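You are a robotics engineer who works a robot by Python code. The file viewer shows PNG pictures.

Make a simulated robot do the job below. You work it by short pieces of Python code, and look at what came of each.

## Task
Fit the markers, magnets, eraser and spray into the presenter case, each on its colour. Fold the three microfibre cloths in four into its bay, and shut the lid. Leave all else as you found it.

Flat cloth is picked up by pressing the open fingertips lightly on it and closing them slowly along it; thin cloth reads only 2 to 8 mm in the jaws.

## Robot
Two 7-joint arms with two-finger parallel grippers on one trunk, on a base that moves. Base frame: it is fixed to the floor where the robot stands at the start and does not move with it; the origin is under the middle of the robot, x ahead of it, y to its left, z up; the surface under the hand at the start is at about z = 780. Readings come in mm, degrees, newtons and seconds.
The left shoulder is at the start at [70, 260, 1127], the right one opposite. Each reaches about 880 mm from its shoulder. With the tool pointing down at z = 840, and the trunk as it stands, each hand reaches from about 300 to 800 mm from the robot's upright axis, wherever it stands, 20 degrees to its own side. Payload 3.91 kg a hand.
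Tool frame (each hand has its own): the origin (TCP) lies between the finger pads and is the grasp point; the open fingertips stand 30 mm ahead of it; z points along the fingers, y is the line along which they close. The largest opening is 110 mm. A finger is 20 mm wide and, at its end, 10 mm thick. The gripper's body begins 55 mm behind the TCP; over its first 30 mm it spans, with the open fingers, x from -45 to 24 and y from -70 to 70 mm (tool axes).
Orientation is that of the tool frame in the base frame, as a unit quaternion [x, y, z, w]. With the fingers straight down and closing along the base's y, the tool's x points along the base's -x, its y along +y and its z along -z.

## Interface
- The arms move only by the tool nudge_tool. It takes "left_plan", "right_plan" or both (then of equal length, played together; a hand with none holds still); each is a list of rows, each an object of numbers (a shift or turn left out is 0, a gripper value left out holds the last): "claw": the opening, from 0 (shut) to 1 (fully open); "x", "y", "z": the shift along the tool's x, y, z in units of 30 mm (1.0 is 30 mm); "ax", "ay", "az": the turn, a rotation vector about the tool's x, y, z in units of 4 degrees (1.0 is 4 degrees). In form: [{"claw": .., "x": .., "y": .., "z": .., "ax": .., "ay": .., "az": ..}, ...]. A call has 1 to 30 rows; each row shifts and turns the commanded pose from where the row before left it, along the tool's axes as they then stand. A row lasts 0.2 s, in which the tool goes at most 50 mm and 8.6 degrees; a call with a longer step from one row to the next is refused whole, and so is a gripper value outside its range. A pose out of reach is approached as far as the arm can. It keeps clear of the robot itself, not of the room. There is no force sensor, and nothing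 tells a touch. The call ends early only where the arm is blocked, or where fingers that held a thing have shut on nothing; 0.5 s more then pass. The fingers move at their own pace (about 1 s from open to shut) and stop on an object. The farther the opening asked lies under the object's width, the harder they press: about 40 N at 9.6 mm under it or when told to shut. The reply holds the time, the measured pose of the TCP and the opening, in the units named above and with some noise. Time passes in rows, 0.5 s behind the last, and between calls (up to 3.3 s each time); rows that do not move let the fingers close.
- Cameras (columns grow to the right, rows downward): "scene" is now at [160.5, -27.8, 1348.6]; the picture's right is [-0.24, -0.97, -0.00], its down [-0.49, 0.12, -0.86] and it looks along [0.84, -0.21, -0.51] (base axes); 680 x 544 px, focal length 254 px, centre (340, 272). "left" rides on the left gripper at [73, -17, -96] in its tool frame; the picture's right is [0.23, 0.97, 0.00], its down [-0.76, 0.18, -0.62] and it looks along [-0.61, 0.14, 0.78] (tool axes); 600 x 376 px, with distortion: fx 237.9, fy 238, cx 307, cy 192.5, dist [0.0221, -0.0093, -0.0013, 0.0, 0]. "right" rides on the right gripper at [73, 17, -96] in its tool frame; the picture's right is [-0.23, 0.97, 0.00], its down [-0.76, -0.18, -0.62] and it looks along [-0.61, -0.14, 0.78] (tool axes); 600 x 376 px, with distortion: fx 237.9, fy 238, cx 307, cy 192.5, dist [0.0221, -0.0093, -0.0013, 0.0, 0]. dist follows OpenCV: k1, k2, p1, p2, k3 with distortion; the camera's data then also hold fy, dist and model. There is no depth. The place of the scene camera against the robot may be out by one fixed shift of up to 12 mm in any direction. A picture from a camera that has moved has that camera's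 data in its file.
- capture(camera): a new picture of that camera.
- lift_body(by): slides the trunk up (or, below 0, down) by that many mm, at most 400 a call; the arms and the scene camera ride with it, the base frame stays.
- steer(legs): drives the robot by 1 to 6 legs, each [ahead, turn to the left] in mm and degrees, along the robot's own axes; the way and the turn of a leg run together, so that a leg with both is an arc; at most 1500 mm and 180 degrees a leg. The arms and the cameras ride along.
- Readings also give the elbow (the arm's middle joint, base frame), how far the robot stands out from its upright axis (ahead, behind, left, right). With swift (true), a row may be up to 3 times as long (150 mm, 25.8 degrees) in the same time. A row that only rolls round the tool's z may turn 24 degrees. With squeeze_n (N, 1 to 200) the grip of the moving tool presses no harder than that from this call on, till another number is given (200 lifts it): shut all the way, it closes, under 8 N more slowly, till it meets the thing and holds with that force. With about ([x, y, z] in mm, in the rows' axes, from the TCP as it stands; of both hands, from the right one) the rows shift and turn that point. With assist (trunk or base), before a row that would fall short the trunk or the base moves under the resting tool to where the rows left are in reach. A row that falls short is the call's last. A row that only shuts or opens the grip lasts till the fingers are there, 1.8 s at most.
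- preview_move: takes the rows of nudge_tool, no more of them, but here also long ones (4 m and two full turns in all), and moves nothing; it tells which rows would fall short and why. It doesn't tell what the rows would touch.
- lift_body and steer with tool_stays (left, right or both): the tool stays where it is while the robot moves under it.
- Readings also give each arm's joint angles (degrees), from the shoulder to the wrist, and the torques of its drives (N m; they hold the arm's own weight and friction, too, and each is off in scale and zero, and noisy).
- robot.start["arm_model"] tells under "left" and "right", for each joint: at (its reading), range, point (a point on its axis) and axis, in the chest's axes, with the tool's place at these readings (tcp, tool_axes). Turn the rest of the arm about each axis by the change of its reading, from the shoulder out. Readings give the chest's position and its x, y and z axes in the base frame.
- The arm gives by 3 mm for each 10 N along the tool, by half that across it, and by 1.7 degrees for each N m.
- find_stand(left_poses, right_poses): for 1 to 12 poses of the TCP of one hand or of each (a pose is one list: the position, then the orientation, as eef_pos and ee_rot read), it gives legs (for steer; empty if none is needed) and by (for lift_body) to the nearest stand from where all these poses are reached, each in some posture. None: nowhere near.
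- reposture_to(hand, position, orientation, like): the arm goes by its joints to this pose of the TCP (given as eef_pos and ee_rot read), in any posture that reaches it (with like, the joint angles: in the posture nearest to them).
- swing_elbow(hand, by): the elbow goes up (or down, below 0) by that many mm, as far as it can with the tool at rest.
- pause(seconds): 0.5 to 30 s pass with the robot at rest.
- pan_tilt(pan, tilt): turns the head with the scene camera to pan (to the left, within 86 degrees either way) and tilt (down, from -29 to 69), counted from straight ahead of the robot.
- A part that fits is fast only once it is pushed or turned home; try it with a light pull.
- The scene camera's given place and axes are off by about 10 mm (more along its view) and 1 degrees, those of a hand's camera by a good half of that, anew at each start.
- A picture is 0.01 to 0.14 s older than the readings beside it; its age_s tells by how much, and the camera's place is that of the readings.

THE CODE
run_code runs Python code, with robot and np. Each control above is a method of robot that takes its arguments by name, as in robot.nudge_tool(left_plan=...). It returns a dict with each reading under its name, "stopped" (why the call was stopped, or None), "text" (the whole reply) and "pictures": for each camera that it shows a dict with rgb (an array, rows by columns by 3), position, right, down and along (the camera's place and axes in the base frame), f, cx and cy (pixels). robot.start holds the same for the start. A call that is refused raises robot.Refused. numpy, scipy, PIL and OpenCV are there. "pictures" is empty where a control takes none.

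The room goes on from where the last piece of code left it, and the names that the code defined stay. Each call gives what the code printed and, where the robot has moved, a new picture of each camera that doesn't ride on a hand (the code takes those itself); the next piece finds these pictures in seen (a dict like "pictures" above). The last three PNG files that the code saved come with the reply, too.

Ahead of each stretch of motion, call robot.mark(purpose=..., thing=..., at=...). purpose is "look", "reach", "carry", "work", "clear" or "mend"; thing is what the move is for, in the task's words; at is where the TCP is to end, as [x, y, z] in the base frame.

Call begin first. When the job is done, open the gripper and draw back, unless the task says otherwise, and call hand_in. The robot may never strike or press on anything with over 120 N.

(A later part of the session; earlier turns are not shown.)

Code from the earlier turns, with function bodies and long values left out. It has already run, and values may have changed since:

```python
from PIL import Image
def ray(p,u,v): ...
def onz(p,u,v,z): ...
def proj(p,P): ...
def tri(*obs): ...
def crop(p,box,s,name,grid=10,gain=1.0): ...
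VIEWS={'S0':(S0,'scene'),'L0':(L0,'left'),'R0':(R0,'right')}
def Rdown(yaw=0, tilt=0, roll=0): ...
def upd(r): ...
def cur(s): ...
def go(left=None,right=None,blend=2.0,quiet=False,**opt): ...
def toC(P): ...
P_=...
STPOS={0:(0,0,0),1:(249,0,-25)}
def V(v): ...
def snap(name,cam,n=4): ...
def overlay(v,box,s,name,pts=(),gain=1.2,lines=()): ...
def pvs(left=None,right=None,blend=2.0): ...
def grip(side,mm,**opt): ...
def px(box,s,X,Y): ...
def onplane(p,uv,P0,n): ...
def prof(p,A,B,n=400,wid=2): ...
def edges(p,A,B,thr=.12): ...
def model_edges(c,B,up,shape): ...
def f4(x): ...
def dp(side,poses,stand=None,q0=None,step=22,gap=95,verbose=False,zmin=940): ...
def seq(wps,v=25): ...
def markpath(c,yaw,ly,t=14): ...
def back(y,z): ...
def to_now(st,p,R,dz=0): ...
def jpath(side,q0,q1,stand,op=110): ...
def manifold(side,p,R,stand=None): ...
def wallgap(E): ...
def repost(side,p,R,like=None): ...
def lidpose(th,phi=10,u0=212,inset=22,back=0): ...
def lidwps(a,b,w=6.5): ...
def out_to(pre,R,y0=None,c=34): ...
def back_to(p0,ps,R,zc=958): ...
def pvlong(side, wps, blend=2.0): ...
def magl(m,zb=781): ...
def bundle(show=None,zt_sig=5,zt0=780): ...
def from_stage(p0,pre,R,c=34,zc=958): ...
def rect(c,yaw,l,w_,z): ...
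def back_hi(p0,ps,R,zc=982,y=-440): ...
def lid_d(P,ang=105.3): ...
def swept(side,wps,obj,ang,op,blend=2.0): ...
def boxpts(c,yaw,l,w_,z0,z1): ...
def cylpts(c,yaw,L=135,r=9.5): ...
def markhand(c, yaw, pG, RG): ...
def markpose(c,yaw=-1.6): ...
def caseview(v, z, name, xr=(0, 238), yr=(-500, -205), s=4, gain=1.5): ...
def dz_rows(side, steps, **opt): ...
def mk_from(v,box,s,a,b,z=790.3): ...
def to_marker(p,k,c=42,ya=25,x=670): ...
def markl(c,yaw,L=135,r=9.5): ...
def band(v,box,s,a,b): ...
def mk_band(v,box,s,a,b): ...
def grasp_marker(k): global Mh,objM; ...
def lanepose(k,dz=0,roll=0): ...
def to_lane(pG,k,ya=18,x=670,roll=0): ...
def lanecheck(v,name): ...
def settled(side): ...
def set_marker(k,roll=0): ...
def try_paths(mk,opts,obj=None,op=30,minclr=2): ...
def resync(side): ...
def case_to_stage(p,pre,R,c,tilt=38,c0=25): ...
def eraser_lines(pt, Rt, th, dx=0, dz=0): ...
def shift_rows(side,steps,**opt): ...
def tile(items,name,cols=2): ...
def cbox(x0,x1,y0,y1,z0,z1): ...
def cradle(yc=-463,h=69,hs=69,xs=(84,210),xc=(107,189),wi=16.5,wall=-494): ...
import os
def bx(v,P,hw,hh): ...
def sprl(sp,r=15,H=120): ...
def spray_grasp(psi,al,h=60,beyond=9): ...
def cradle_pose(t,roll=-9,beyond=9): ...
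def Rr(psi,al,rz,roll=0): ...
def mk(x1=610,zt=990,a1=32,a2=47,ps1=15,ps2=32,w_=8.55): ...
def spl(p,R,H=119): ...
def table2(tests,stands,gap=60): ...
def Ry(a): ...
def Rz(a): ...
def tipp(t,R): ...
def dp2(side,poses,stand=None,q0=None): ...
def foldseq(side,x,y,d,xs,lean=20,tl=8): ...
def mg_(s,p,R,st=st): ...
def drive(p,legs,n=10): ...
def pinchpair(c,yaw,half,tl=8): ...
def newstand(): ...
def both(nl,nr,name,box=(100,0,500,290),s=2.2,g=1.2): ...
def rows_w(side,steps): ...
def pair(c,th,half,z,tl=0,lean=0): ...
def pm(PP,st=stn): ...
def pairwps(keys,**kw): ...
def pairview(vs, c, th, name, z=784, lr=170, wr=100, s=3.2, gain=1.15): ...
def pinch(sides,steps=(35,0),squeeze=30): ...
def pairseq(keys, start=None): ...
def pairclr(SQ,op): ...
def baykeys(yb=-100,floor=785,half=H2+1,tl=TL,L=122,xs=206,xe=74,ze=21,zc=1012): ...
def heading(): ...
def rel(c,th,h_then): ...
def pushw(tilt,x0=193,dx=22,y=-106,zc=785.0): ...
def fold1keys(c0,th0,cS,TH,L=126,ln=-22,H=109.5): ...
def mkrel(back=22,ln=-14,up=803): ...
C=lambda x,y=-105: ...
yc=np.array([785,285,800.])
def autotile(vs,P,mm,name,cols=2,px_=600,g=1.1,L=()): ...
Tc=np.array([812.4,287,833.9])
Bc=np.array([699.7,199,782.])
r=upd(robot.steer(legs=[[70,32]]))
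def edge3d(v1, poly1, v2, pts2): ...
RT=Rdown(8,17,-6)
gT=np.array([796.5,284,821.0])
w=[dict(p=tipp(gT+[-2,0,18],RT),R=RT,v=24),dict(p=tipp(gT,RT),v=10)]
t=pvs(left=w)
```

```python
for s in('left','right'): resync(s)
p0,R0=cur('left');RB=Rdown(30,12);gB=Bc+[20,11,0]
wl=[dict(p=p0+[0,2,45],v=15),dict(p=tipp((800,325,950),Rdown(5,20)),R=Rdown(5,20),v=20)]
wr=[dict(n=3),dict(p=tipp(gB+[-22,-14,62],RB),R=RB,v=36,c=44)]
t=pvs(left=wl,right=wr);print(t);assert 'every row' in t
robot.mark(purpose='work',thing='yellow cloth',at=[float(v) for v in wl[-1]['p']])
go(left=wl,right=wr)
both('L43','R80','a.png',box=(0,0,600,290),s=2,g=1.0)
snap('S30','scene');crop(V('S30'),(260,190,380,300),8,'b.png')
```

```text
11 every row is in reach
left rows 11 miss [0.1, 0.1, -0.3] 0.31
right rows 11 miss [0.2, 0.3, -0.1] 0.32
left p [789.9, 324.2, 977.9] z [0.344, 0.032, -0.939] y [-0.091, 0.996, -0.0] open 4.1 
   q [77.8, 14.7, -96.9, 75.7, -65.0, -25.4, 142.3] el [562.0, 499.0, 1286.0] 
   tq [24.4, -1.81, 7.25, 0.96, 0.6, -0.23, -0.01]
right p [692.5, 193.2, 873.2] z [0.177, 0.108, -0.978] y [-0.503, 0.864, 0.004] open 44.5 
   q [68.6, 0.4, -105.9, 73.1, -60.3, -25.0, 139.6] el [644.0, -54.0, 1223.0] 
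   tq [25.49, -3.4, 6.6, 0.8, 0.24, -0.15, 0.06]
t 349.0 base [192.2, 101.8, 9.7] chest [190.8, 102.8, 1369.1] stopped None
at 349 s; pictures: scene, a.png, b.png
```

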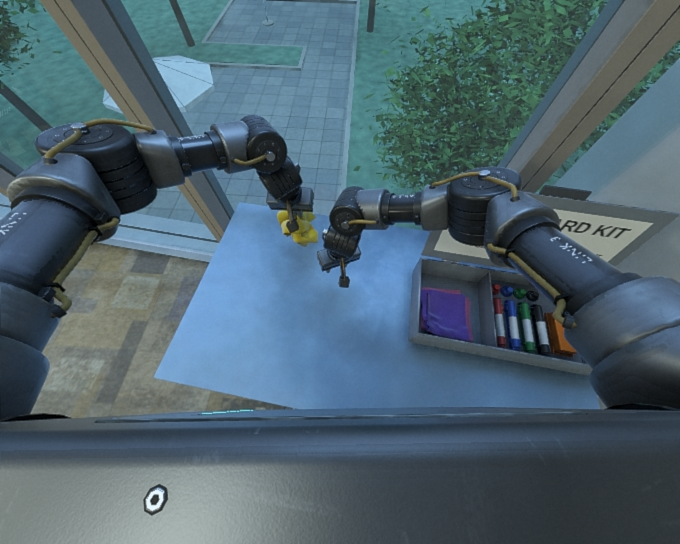

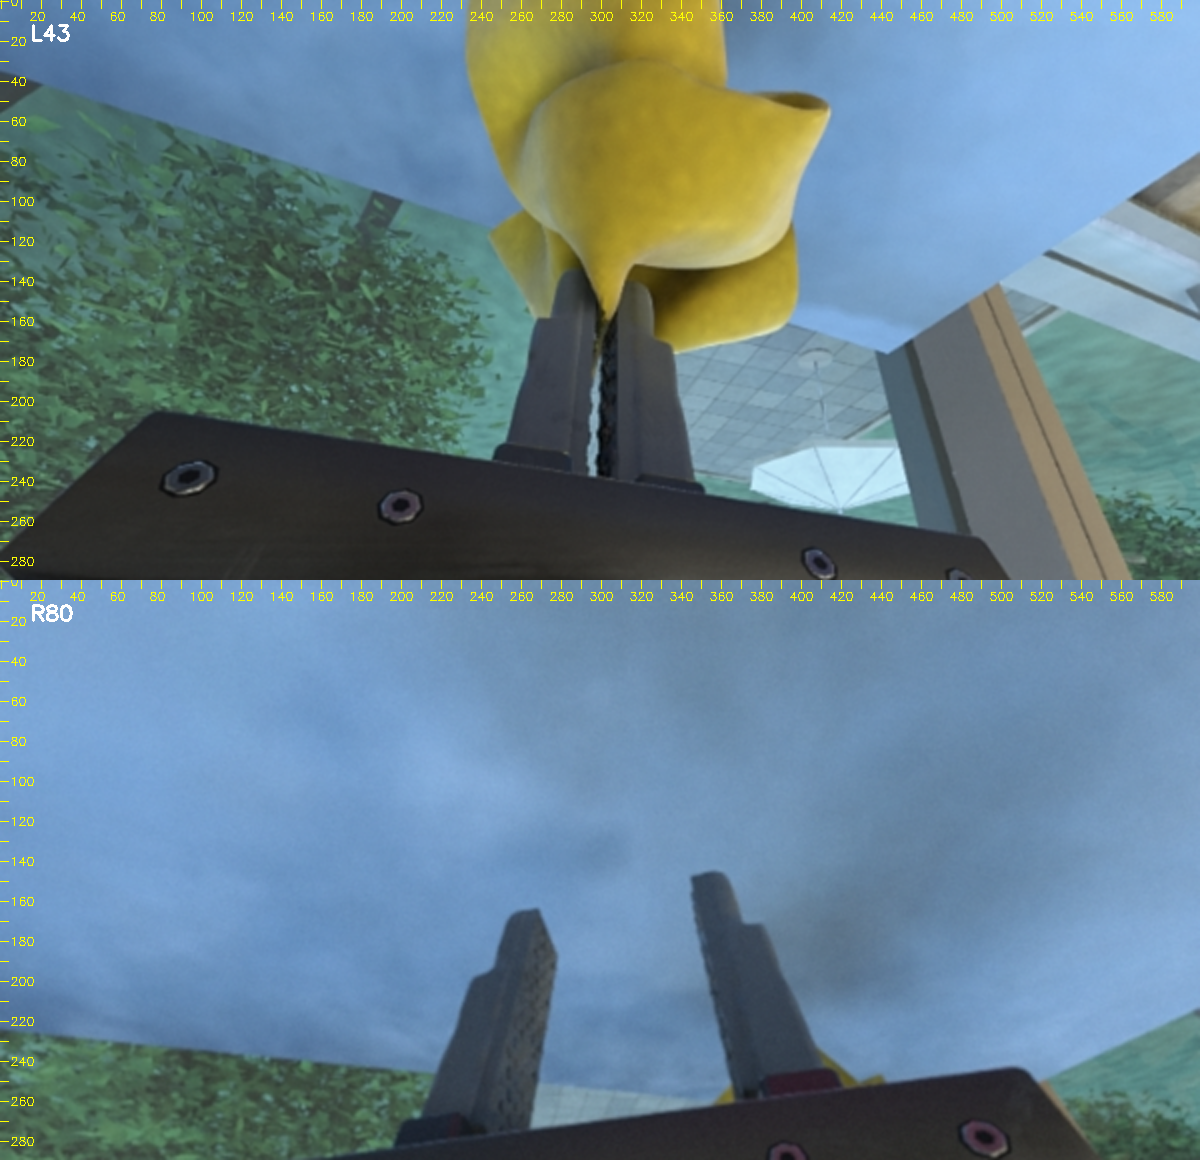

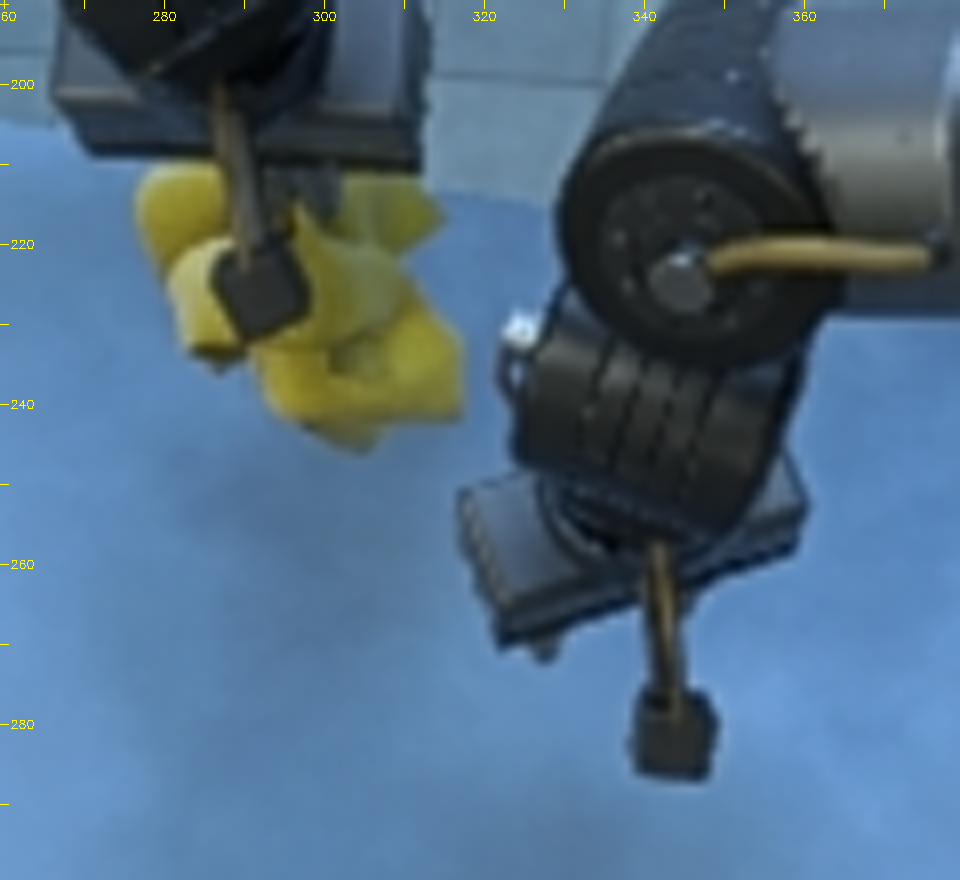

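```python
snap('L44','left',6);snap('R81','right',6);snap('S31','scene',10)
Image.fromarray(np.vstack([VIEWS['L44'][0]['rgb'],VIEWS['R81'][0]['rgb']])).resize((900,1128)).save('a.png')
tile([('L44',(220,0,430,200),4.5,1.2),('S31',(268,200,328,256),16,1.2)],'b.png');os.remove('_t.png')
print(tri((V('L44'),244,117),(V('S31'),314.5,216.5)),tri((V('L44'),414,55),(V('S31'),282,232)))
```

```text
(array([827.5, 286. , 909.9]), [1.5, 1.5]) (array([737.7, 361.2, 932.5]), [2.1, 2.1])
at 349 s; pictures: a.png, b.png
```

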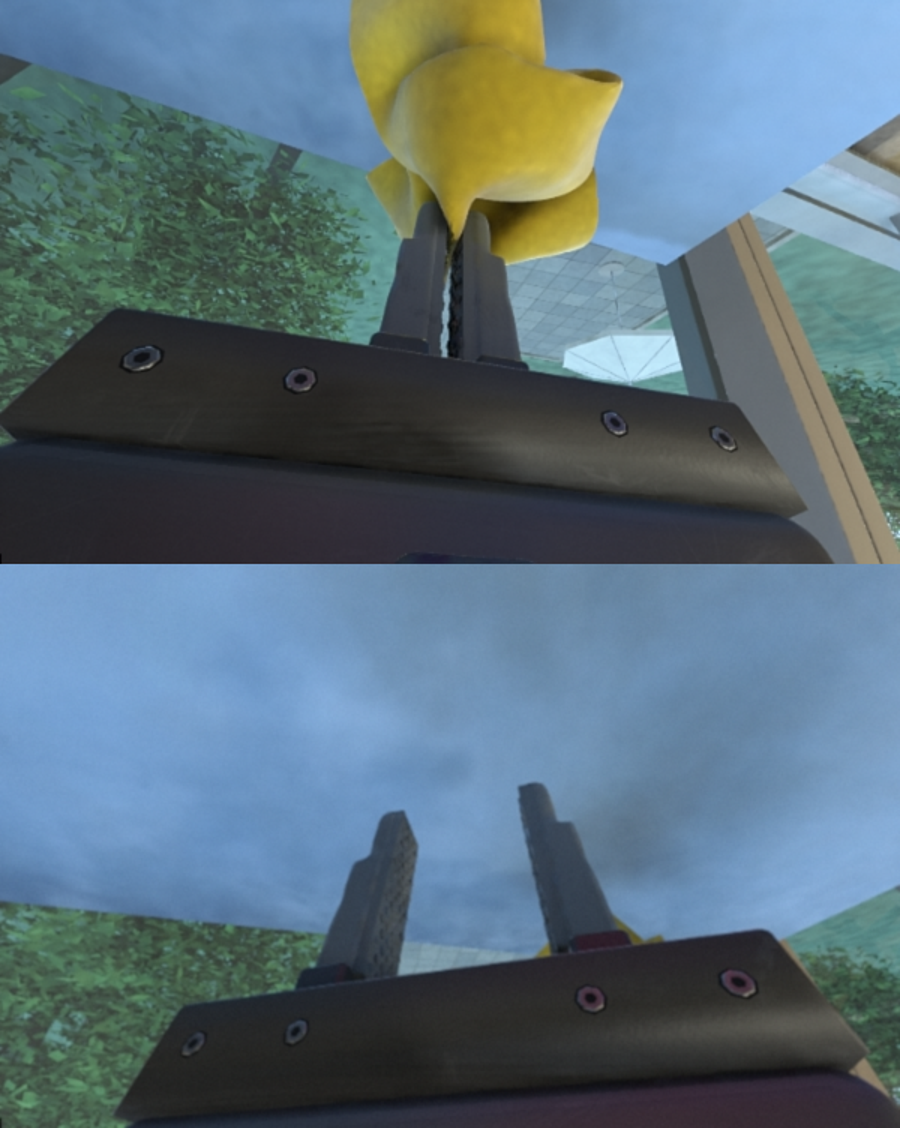

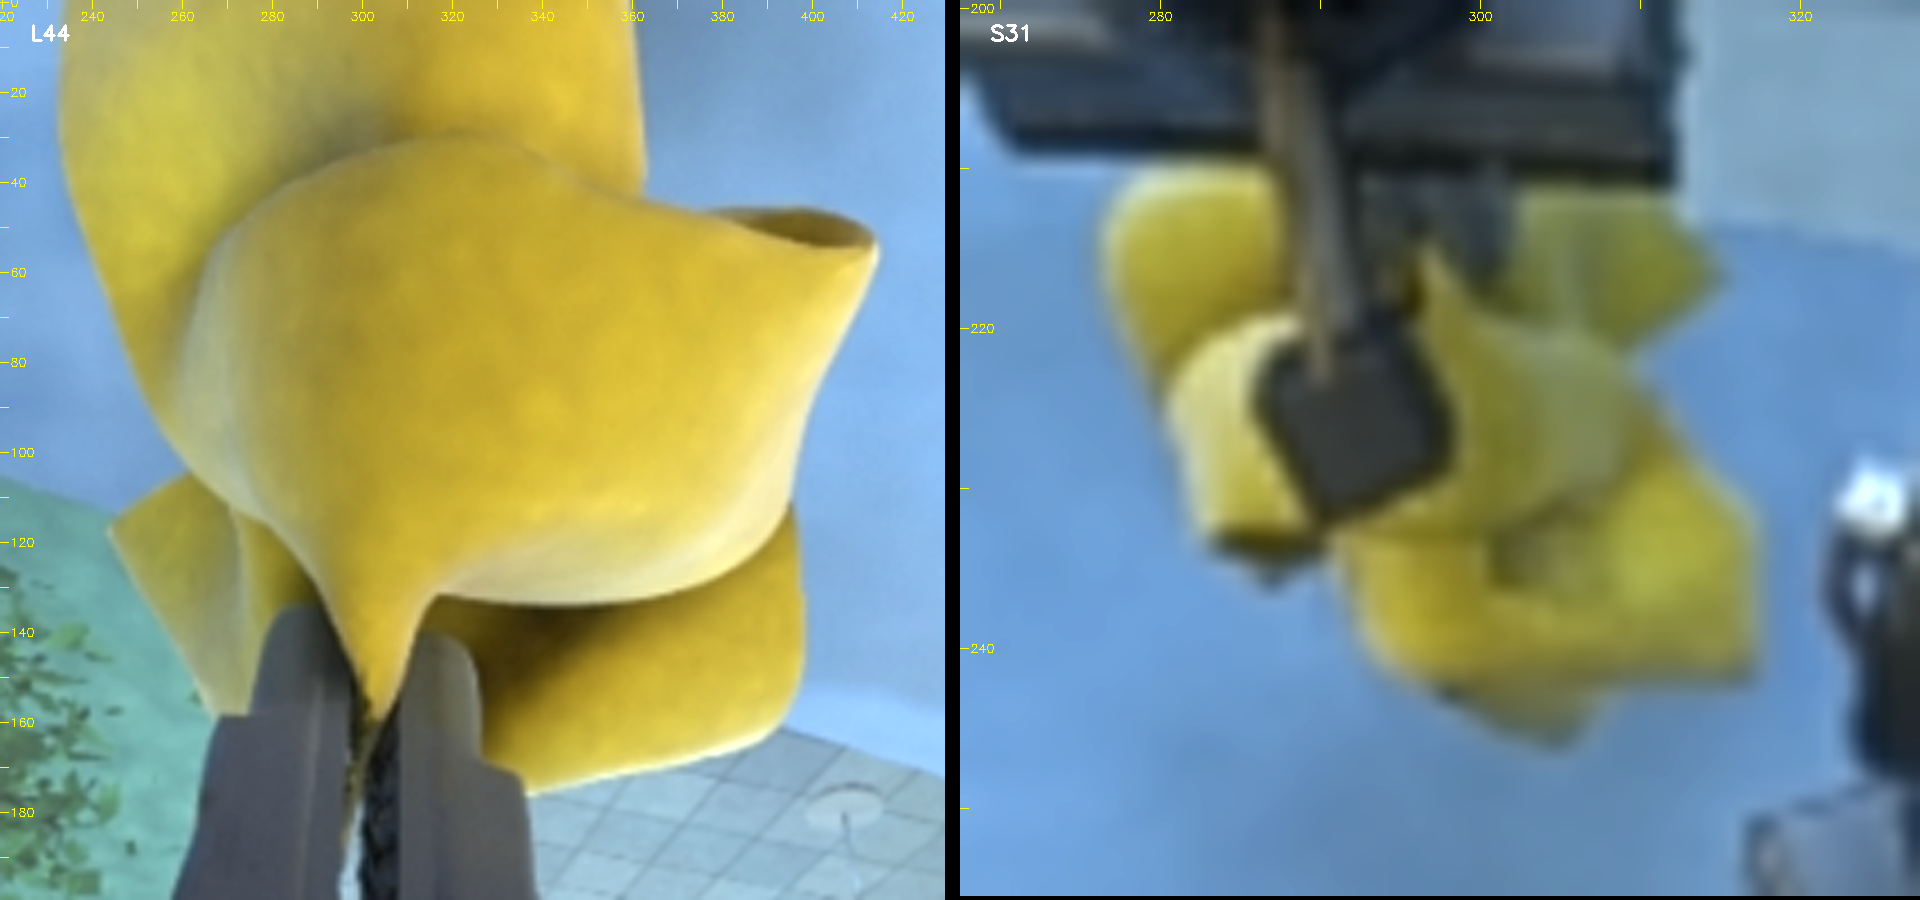

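```python
tile([('R81',(345,215,460,270),9,1.3)],'a.png',cols=1);os.remove('_t.png')
for u in((413,235),(441,250),(362,258)):
    for q in((305,246),(317,242),(296,242),(286,236)):
        X,e=tri((V('R81'),*u),(V('S31'),*q))
        if e[0]<9: print(u,q,X,e)
```

```text
(413, 235) (305, 246) [752.3 308.7 848.8] [2.2, 2.2]
(413, 235) (296, 242) [783.7 346.4 823.6] [2.8, 2.8]
(413, 235) (286, 236) [828.1 395.9 790.4] [6.9, 6.9]
(441, 250) (305, 246) [730.9 303.  876.8] [6.1, 6.1]
(441, 250) (296, 242) [756.5 338.  858.4] [2.3, 2.3]
(441, 250) (286, 236) [792.2 382.9 835.1] [0.4, 0.4]
(362, 258) (317, 242) [767.4 267.1 865.2] [2.8, 2.8]
at 349 s; pictures: a.png
```

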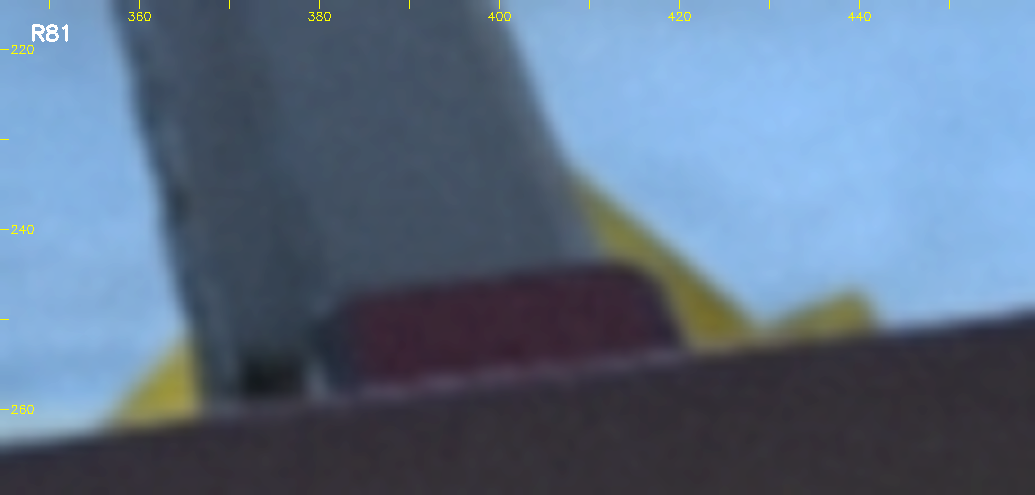

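```python
for s in('left','right'): resync(s)
RL=Rdown(5,20);RR=Rdown(42,50)
wl=[dict(n=2),dict(p=tipp((660,285,950),RL),R=RL,v=22)]
wr=[dict(p=tipp((555,130,890),RR),R=RR,v=30)]
t=pvs(left=wl,right=wr);print(t);assert 'every row' in t
robot.mark(purpose='mend',thing='yellow cloth',at=[float(v) for v in wl[-1]['p']])
go(left=wl,right=wr)
snap('L45','left');snap('R82','right');snap('S32','scene',8)
P_=np.array([650,280,890.])
autotile(['R82','S32'],P_,130,'a.png',px_=750,g=1.2)
```

```text
11 left hand would fall short: row 11 (row 11: joint 5, 7 at its end; short by 7.0 mm and 0.0 degrees; another posture of the arm reaches the last pose)
Traceback (most recent call last):
  File "code182", line 5, in <module>
    t=pvs(left=wl,right=wr);print(t);assert 'every row' in t
                                            ^^^^^^^^^^^^^^^^
AssertionError
at 349 s; pictures: scene
```

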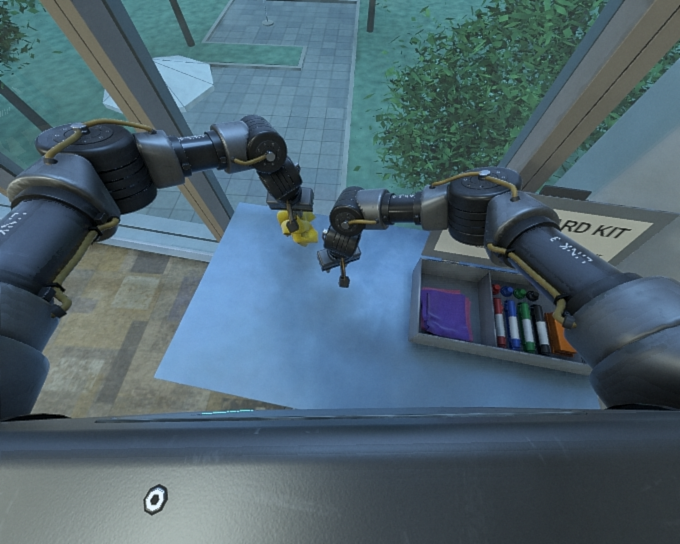

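```python
RL=Rdown(-15,20)
wl=[dict(n=2),dict(p=tipp((672,290,945),RL),R=RL,v=22)]
t=pvs(left=wl,right=wr);print(t);assert 'every row' in t
robot.mark(purpose='mend',thing='yellow cloth',at=[float(v) for v in wl[-1]['p']])
go(left=wl,right=wr)
snap('L45','left');snap('R82','right');snap('S32','scene',8)
P_=np.array([660,285,890.])
autotile(['R82','S32'],P_,130,'a.png',px_=750,g=1.2)
```

```text
10 every row is in reach
left rows 10 miss [-1.4, -0.1, 1.2] 0.26
right rows 10 miss [-0.7, 0.1, 0.3] 0.21
left p [660.7, 292.6, 974.4] z [0.326, -0.089, -0.941] y [0.26, 0.966, -0.001] open 3.9 
   q [75.9, 22.5, -99.6, 107.5, -67.6, -33.5, 144.3] el [538.0, 546.0, 1275.0] 
   tq [20.91, -0.92, 7.32, 2.19, 0.55, -0.35, -0.01]
right p [537.2, 114.7, 909.6] z [0.571, 0.511, -0.642] y [-0.667, 0.745, 0.0] open 44.5 
   q [28.8, 25.5, -111.1, 120.2, 68.1, -56.5, 12.7] el [486.0, -248.0, 1053.0] 
   tq [9.99, -0.04, 3.12, 4.28, 0.17, 0.62, 0.0]
t 354.4 base [192.2, 101.8, 9.7] chest [190.4, 102.7, 1368.2] stopped None
at 355 s; pictures: scene, a.png
```

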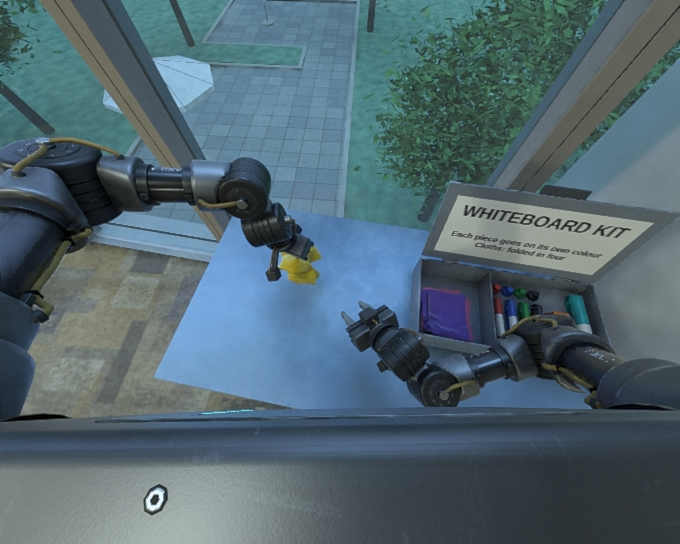

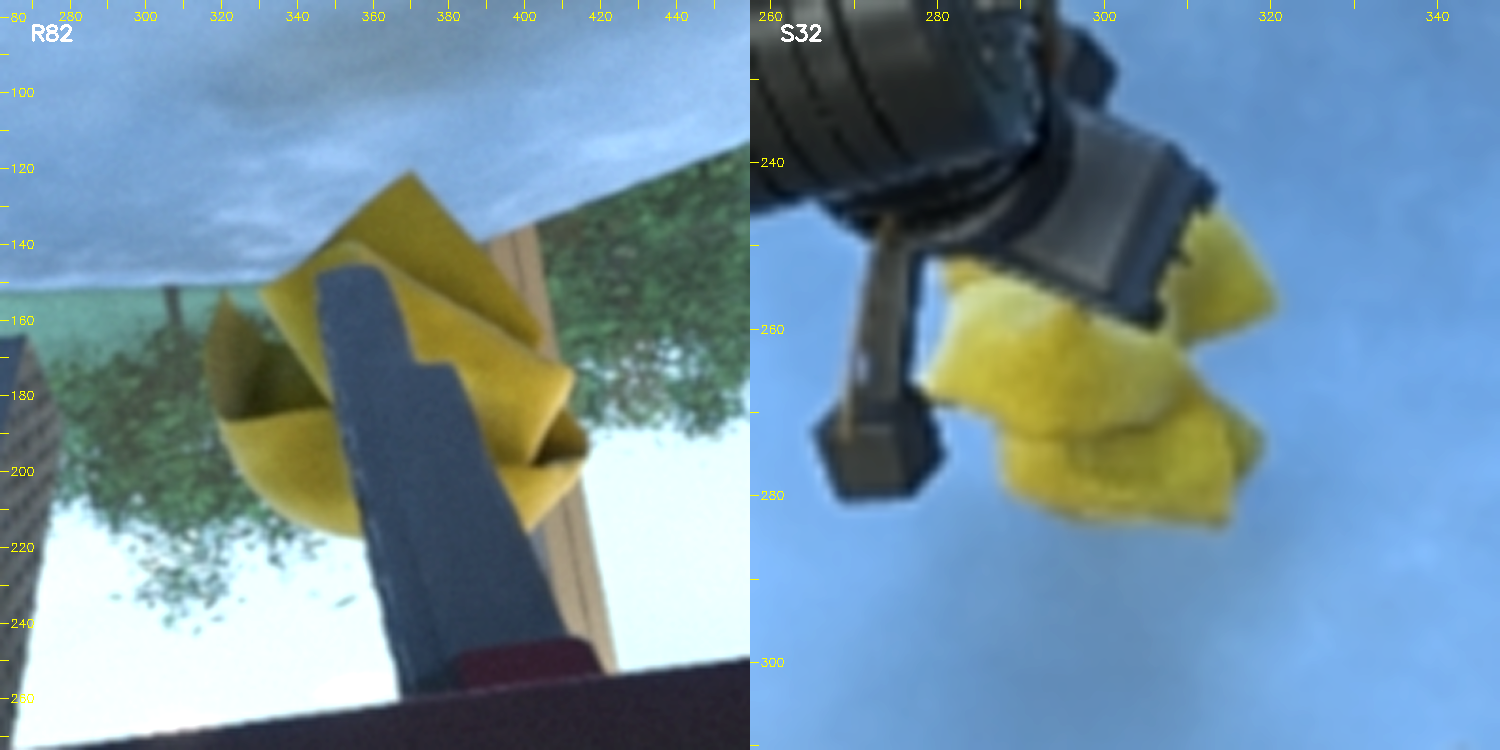

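```python
f1,e1=tri((V('R82'),330,152),(V('S32'),319,274));f2,e2=tri((V('R82'),352,140),(V('S32'),314.5,283));print(f1,e1,f2,e2)
o,dv=ray(V('R82'),369.5,121);dv=dv/np.linalg.norm(dv)
for s_ in range(230,330,15): X=o+s_*dv;print(s_,X.round(),round(np.linalg.norm(X-f1)),proj(V('S32'),[X]).round())
```

```text
[659.8 240.5 855.8] [2.1, 2.1] [629.9 249.7 850.4] [0.9, 0.9]
230 [575. 217. 850.] 88 [[322. 302.]]
245 [584. 229. 846.] 77 [[319. 299.]]
260 [593. 240. 843.] 68 [[316. 296.]]
275 [602. 251. 839.] 61 [[313. 293.]]
290 [612. 262. 835.] 57 [[310. 290.]]
305 [621. 273. 831.] 57 [[307. 287.]]
320 [630. 284. 827.] 60 [[304. 284.]]
at 355 s; pictures: none, as the robot has not moved
```

```python
for s in('left','right'): resync(s)
RL=Rdown(-15,18)
wl=[dict(p=tipp((632,250,925),RL),R=RL,v=20),dict(p=tipp((632,250,898),RL),v=14),dict(p=tipp((662,280,872),RL),v=14),dict(p=tipp((688,306,826),RL),v=14)]
t=pvs(left=wl);print(t);assert 'every row' in t
robot.mark(purpose='mend',thing='yellow cloth',at=[float(v) for v in wl[-1]['p']])
go(left=wl)
snap('L46','left');snap('R83','right');snap('S33','scene',8)
P_=np.array([660,280,810.])
autotile(['R83','S33','L46'],P_,130,'a.png',px_=650,g=1.1,cols=3)
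```

```text
15 every row is in reach
left rows 15 miss [0.3, 0.4, 0.3] 0.23
left p [679.3, 308.8, 854.8] z [0.3, -0.083, -0.95] y [0.258, 0.966, -0.003] open 3.9 
   q [65.3, 21.0, -105.5, 87.4, -47.7, -32.4, 122.1] el [518.0, 534.0, 1210.0] 
   tq [20.97, -1.39, 6.41, 2.71, 0.58, -0.06, 0.08]
t 358.6 base [192.2, 101.8, 9.7] chest [190.7, 102.9, 1369.3] stopped None
at 359 s; pictures: scene, a.png
```

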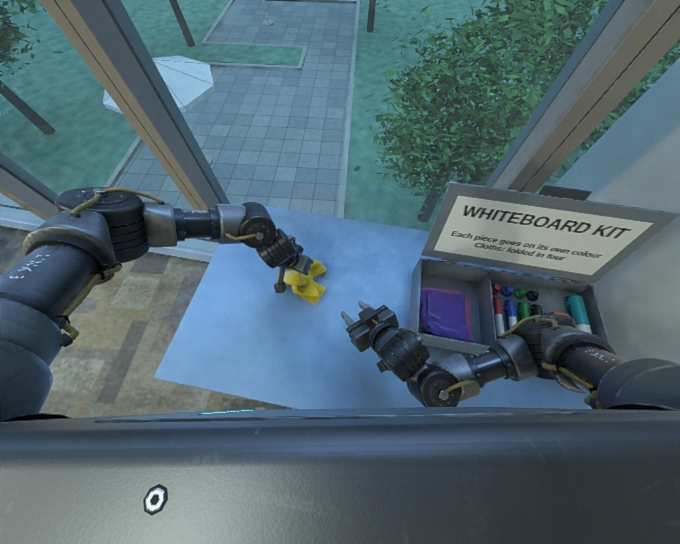

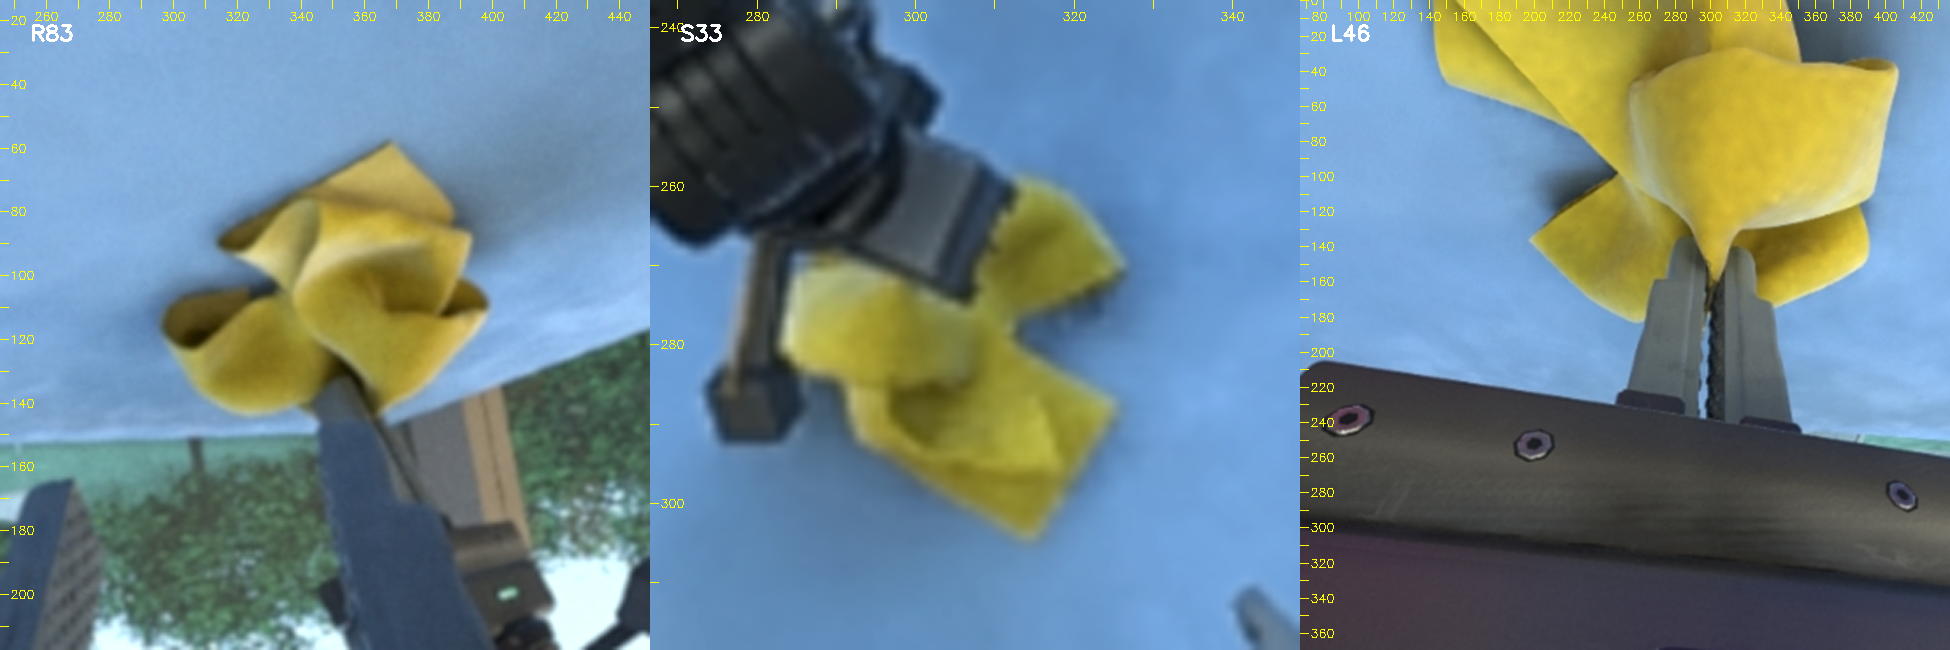

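```python
grip('left',16)
snap('L47','left');snap('R84','right')
tile([('L47',(240,90,370,220),7,1.2),('R84',(290,80,410,160),7.5,1.3)],'a.png');os.remove('_t.png')
```

```text
grip {'left': 16.0} None
at 359 s; pictures: scene, a.png
```

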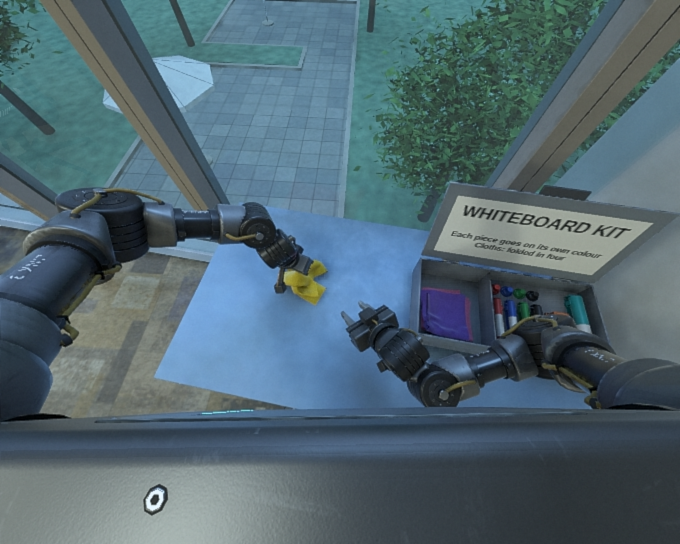

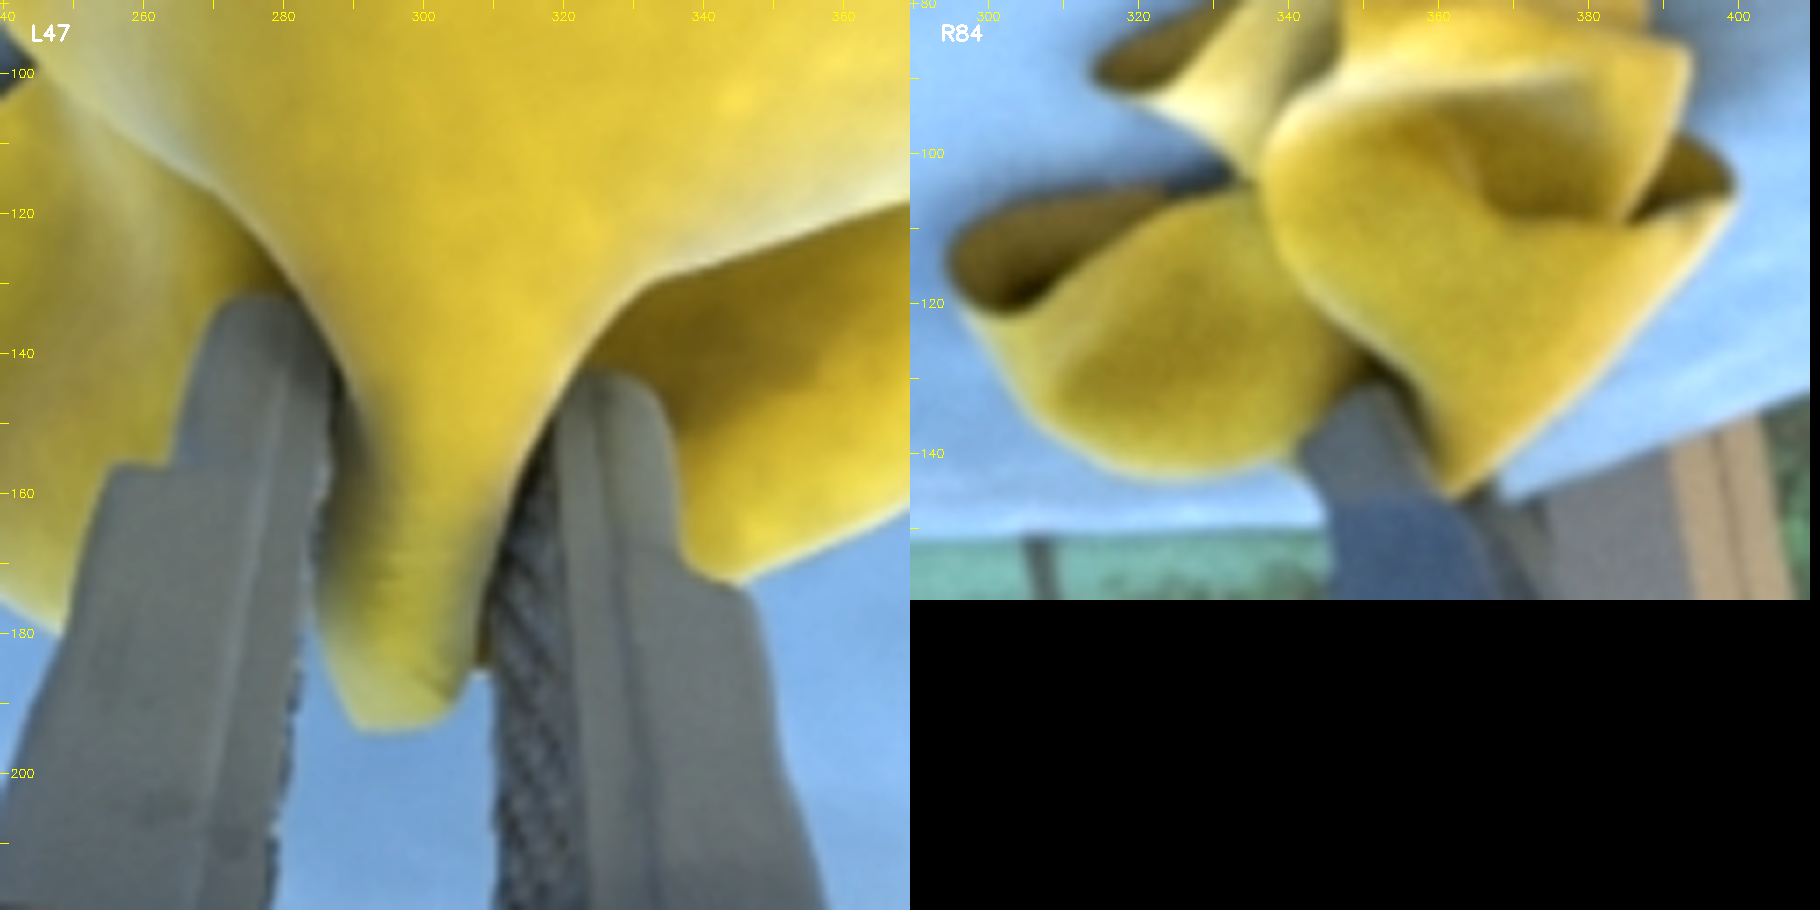

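```python
resync('left');p0,R0=cur('left');hd=Rz(-15).apply([1,0,0])
go(left=[dict(p=p0+[0,0,10]-6*hd,v=6)],quiet=True)
snap('L48','left');pinch(['left'],steps=(0,));snap('L49','left')
tile([('L48',(240,90,370,220),6,1.2),('L49',(240,90,370,220),6,1.2)],'a.png');os.remove('_t.png')
```

```text
left rows 4 miss [0.1, 0.5, -0.4] 0.12
pinch {'left': (2.7, [672.9, 310.3, 864.8])} None 1.2
at 362 s; pictures: scene, a.png
```

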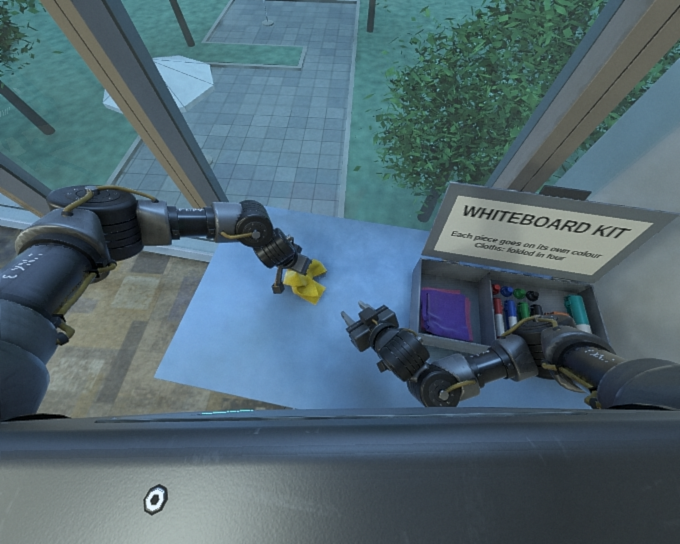

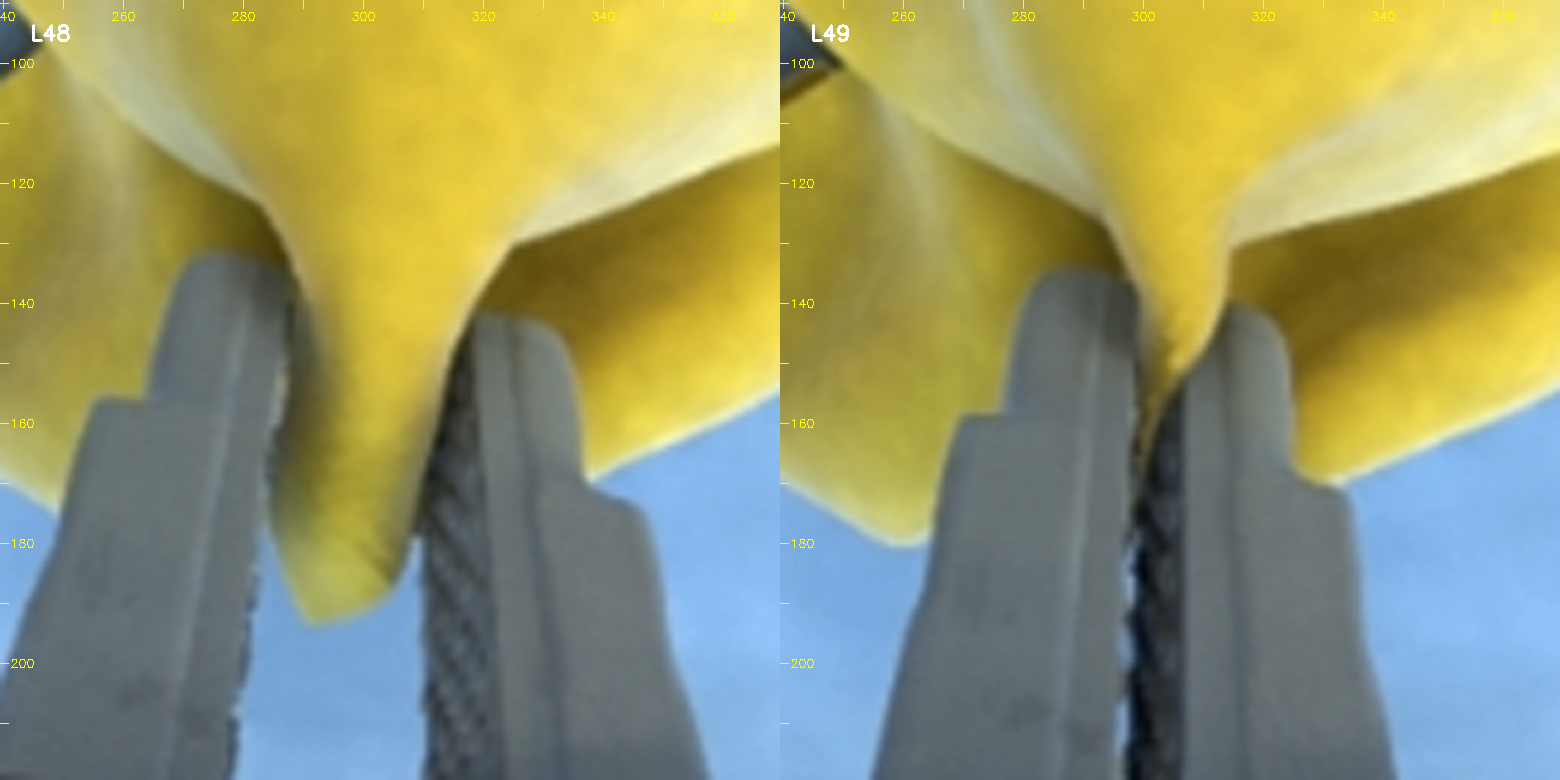

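```python
resync('left');p0,R0=cur('left');RL=Rdown(-15,20)
wl=[dict(p=p0+[0,0,45],v=15),dict(p=tipp((690,325,975),RL),R=RL,v=20)]
t=pvs(left=wl);print(t);assert 'every row' in t
robot.mark(purpose='work',thing='yellow cloth',at=[float(v) for v in wl[-1]['p']])
go(left=wl)
snap('L50','left');snap('R85','right');snap('S34','scene',8)
P_=np.array([660,290,850.])
autotile(['R85','S34','L50'],P_,160,'a.png',px_=650,g=1.1,cols=3)
```

```text
10 every row is in reach
left rows 10 miss [-0.3, -0.9, 0.0] 0.54
left p [679.8, 326.8, 1003.2] z [0.331, -0.079, -0.94] y [0.258, 0.966, 0.009] open 2.7 
   q [80.3, 26.7, -99.3, 107.6, -67.2, -28.7, 141.2] el [531.0, 571.0, 1304.0] 
   tq [21.09, -0.38, 7.49, 1.36, 0.47, -0.21, 0.03]
t 363.9 base [192.2, 101.8, 9.7] chest [190.7, 102.9, 1368.4] stopped None
at 365 s; pictures: scene, a.png
```

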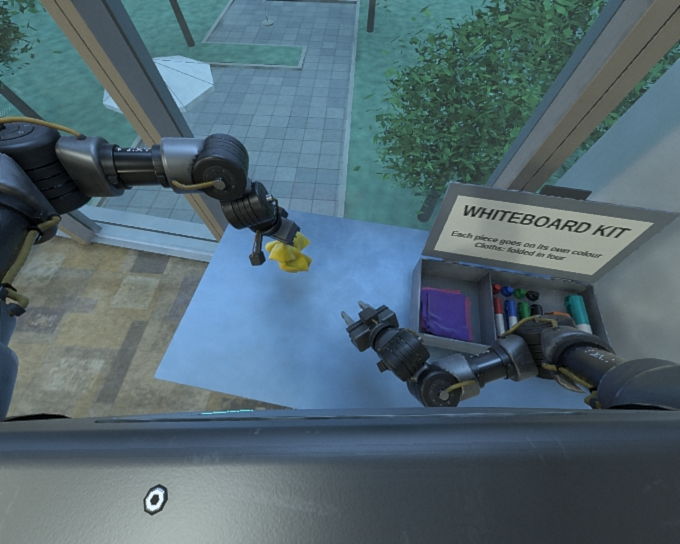

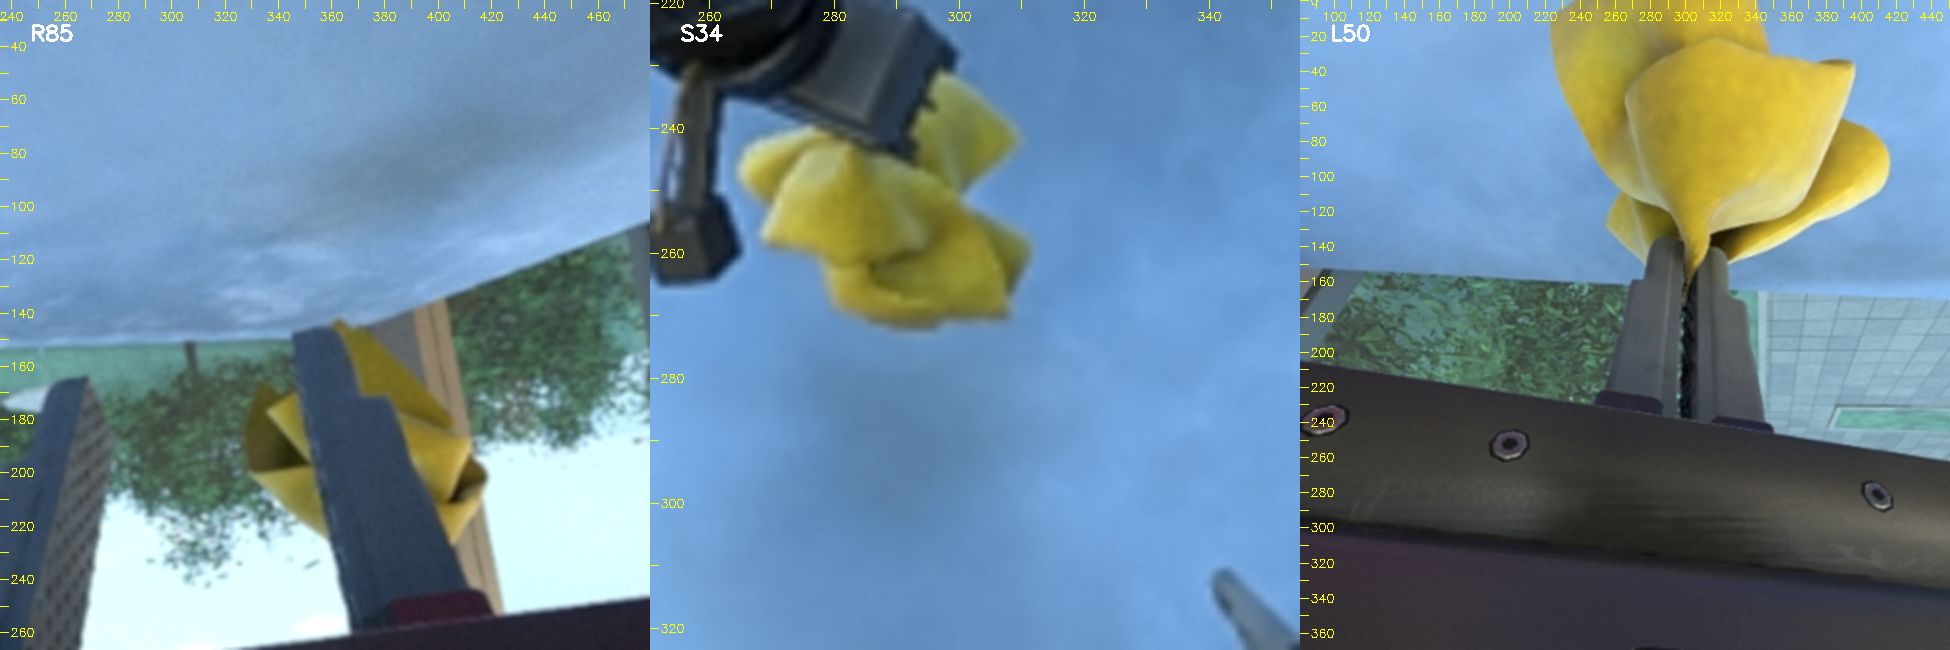

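```python
b83=onz(V('R83'),368,57,782);print('Bc last time',b83,tri((V('R83'),341,76),(V('S33'),318.5,296)),tri((V('R83'),393,87),(V('S33'),293,290)))
for s in('left','right'): resync(s)
RL=Rdown(-15,18)
wl=[dict(p=tipp((640,262,935),RL),R=RL,v=26),dict(p=tipp((632,254,906),RL),v=14),dict(p=tipp((664,286,880),RL),v=14),dict(p=tipp((696,318,838),RL),v=14)]
RP=Rdown(45,42)
wr=[dict(n=8),dict(p=tipp(b83+[-22,-18,48],RP),R=RP,c=0,n=7)]
t=pvs(left=wl,right=wr);print(t);assert 'every row' in t
robot.mark(purpose='mend',thing='yellow cloth',at=[float(v) for v in wl[-1]['p']])
go(left=wl,right=wr)
snap('L51','left');snap('R86','right');snap('S35','scene',8)
P_=np.array([620,270,795.])
autotile(['R86','S35'],P_,110,'a.png',px_=750,g=1.1)
```

```text
Bc last time [583.22455262 242.26470906 782.        ] (array([618.5, 239.5, 781.4]), [1.5, 1.5]) (array([620.6, 325.9, 785.5]), [2.4, 2.4])
17 every row is in reach
left rows 17 miss [-0.7, 0.4, 0.3] 0.31
right rows 17 miss [-0.6, 0.1, -0.3] 0.27
left p [686.3, 320.8, 866.8] z [0.298, -0.085, -0.951] y [0.258, 0.966, -0.005] open 2.7 
   q [66.7, 22.5, -104.5, 88.1, -48.9, -30.9, 121.7] el [518.0, 543.0, 1218.0] 
   tq [21.68, -0.23, 6.59, 2.67, 0.58, -0.13, 0.11]
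right p [546.4, 210.2, 852.0] z [0.471, 0.471, -0.745] y [-0.709, 0.706, -0.002] open 0.0 
   q [29.5, 15.3, -98.0, 101.9, 24.5, -62.7, 44.0] el [494.0, -179.0, 1042.0] 
   tq [12.33, -3.89, 4.7, 4.43, 0.6, 0.55, 0.08]
t 368.7 base [192.2, 101.8, 9.7] chest [190.6, 102.9, 1368.6] stopped None
at 369 s; pictures: scene, a.png
```

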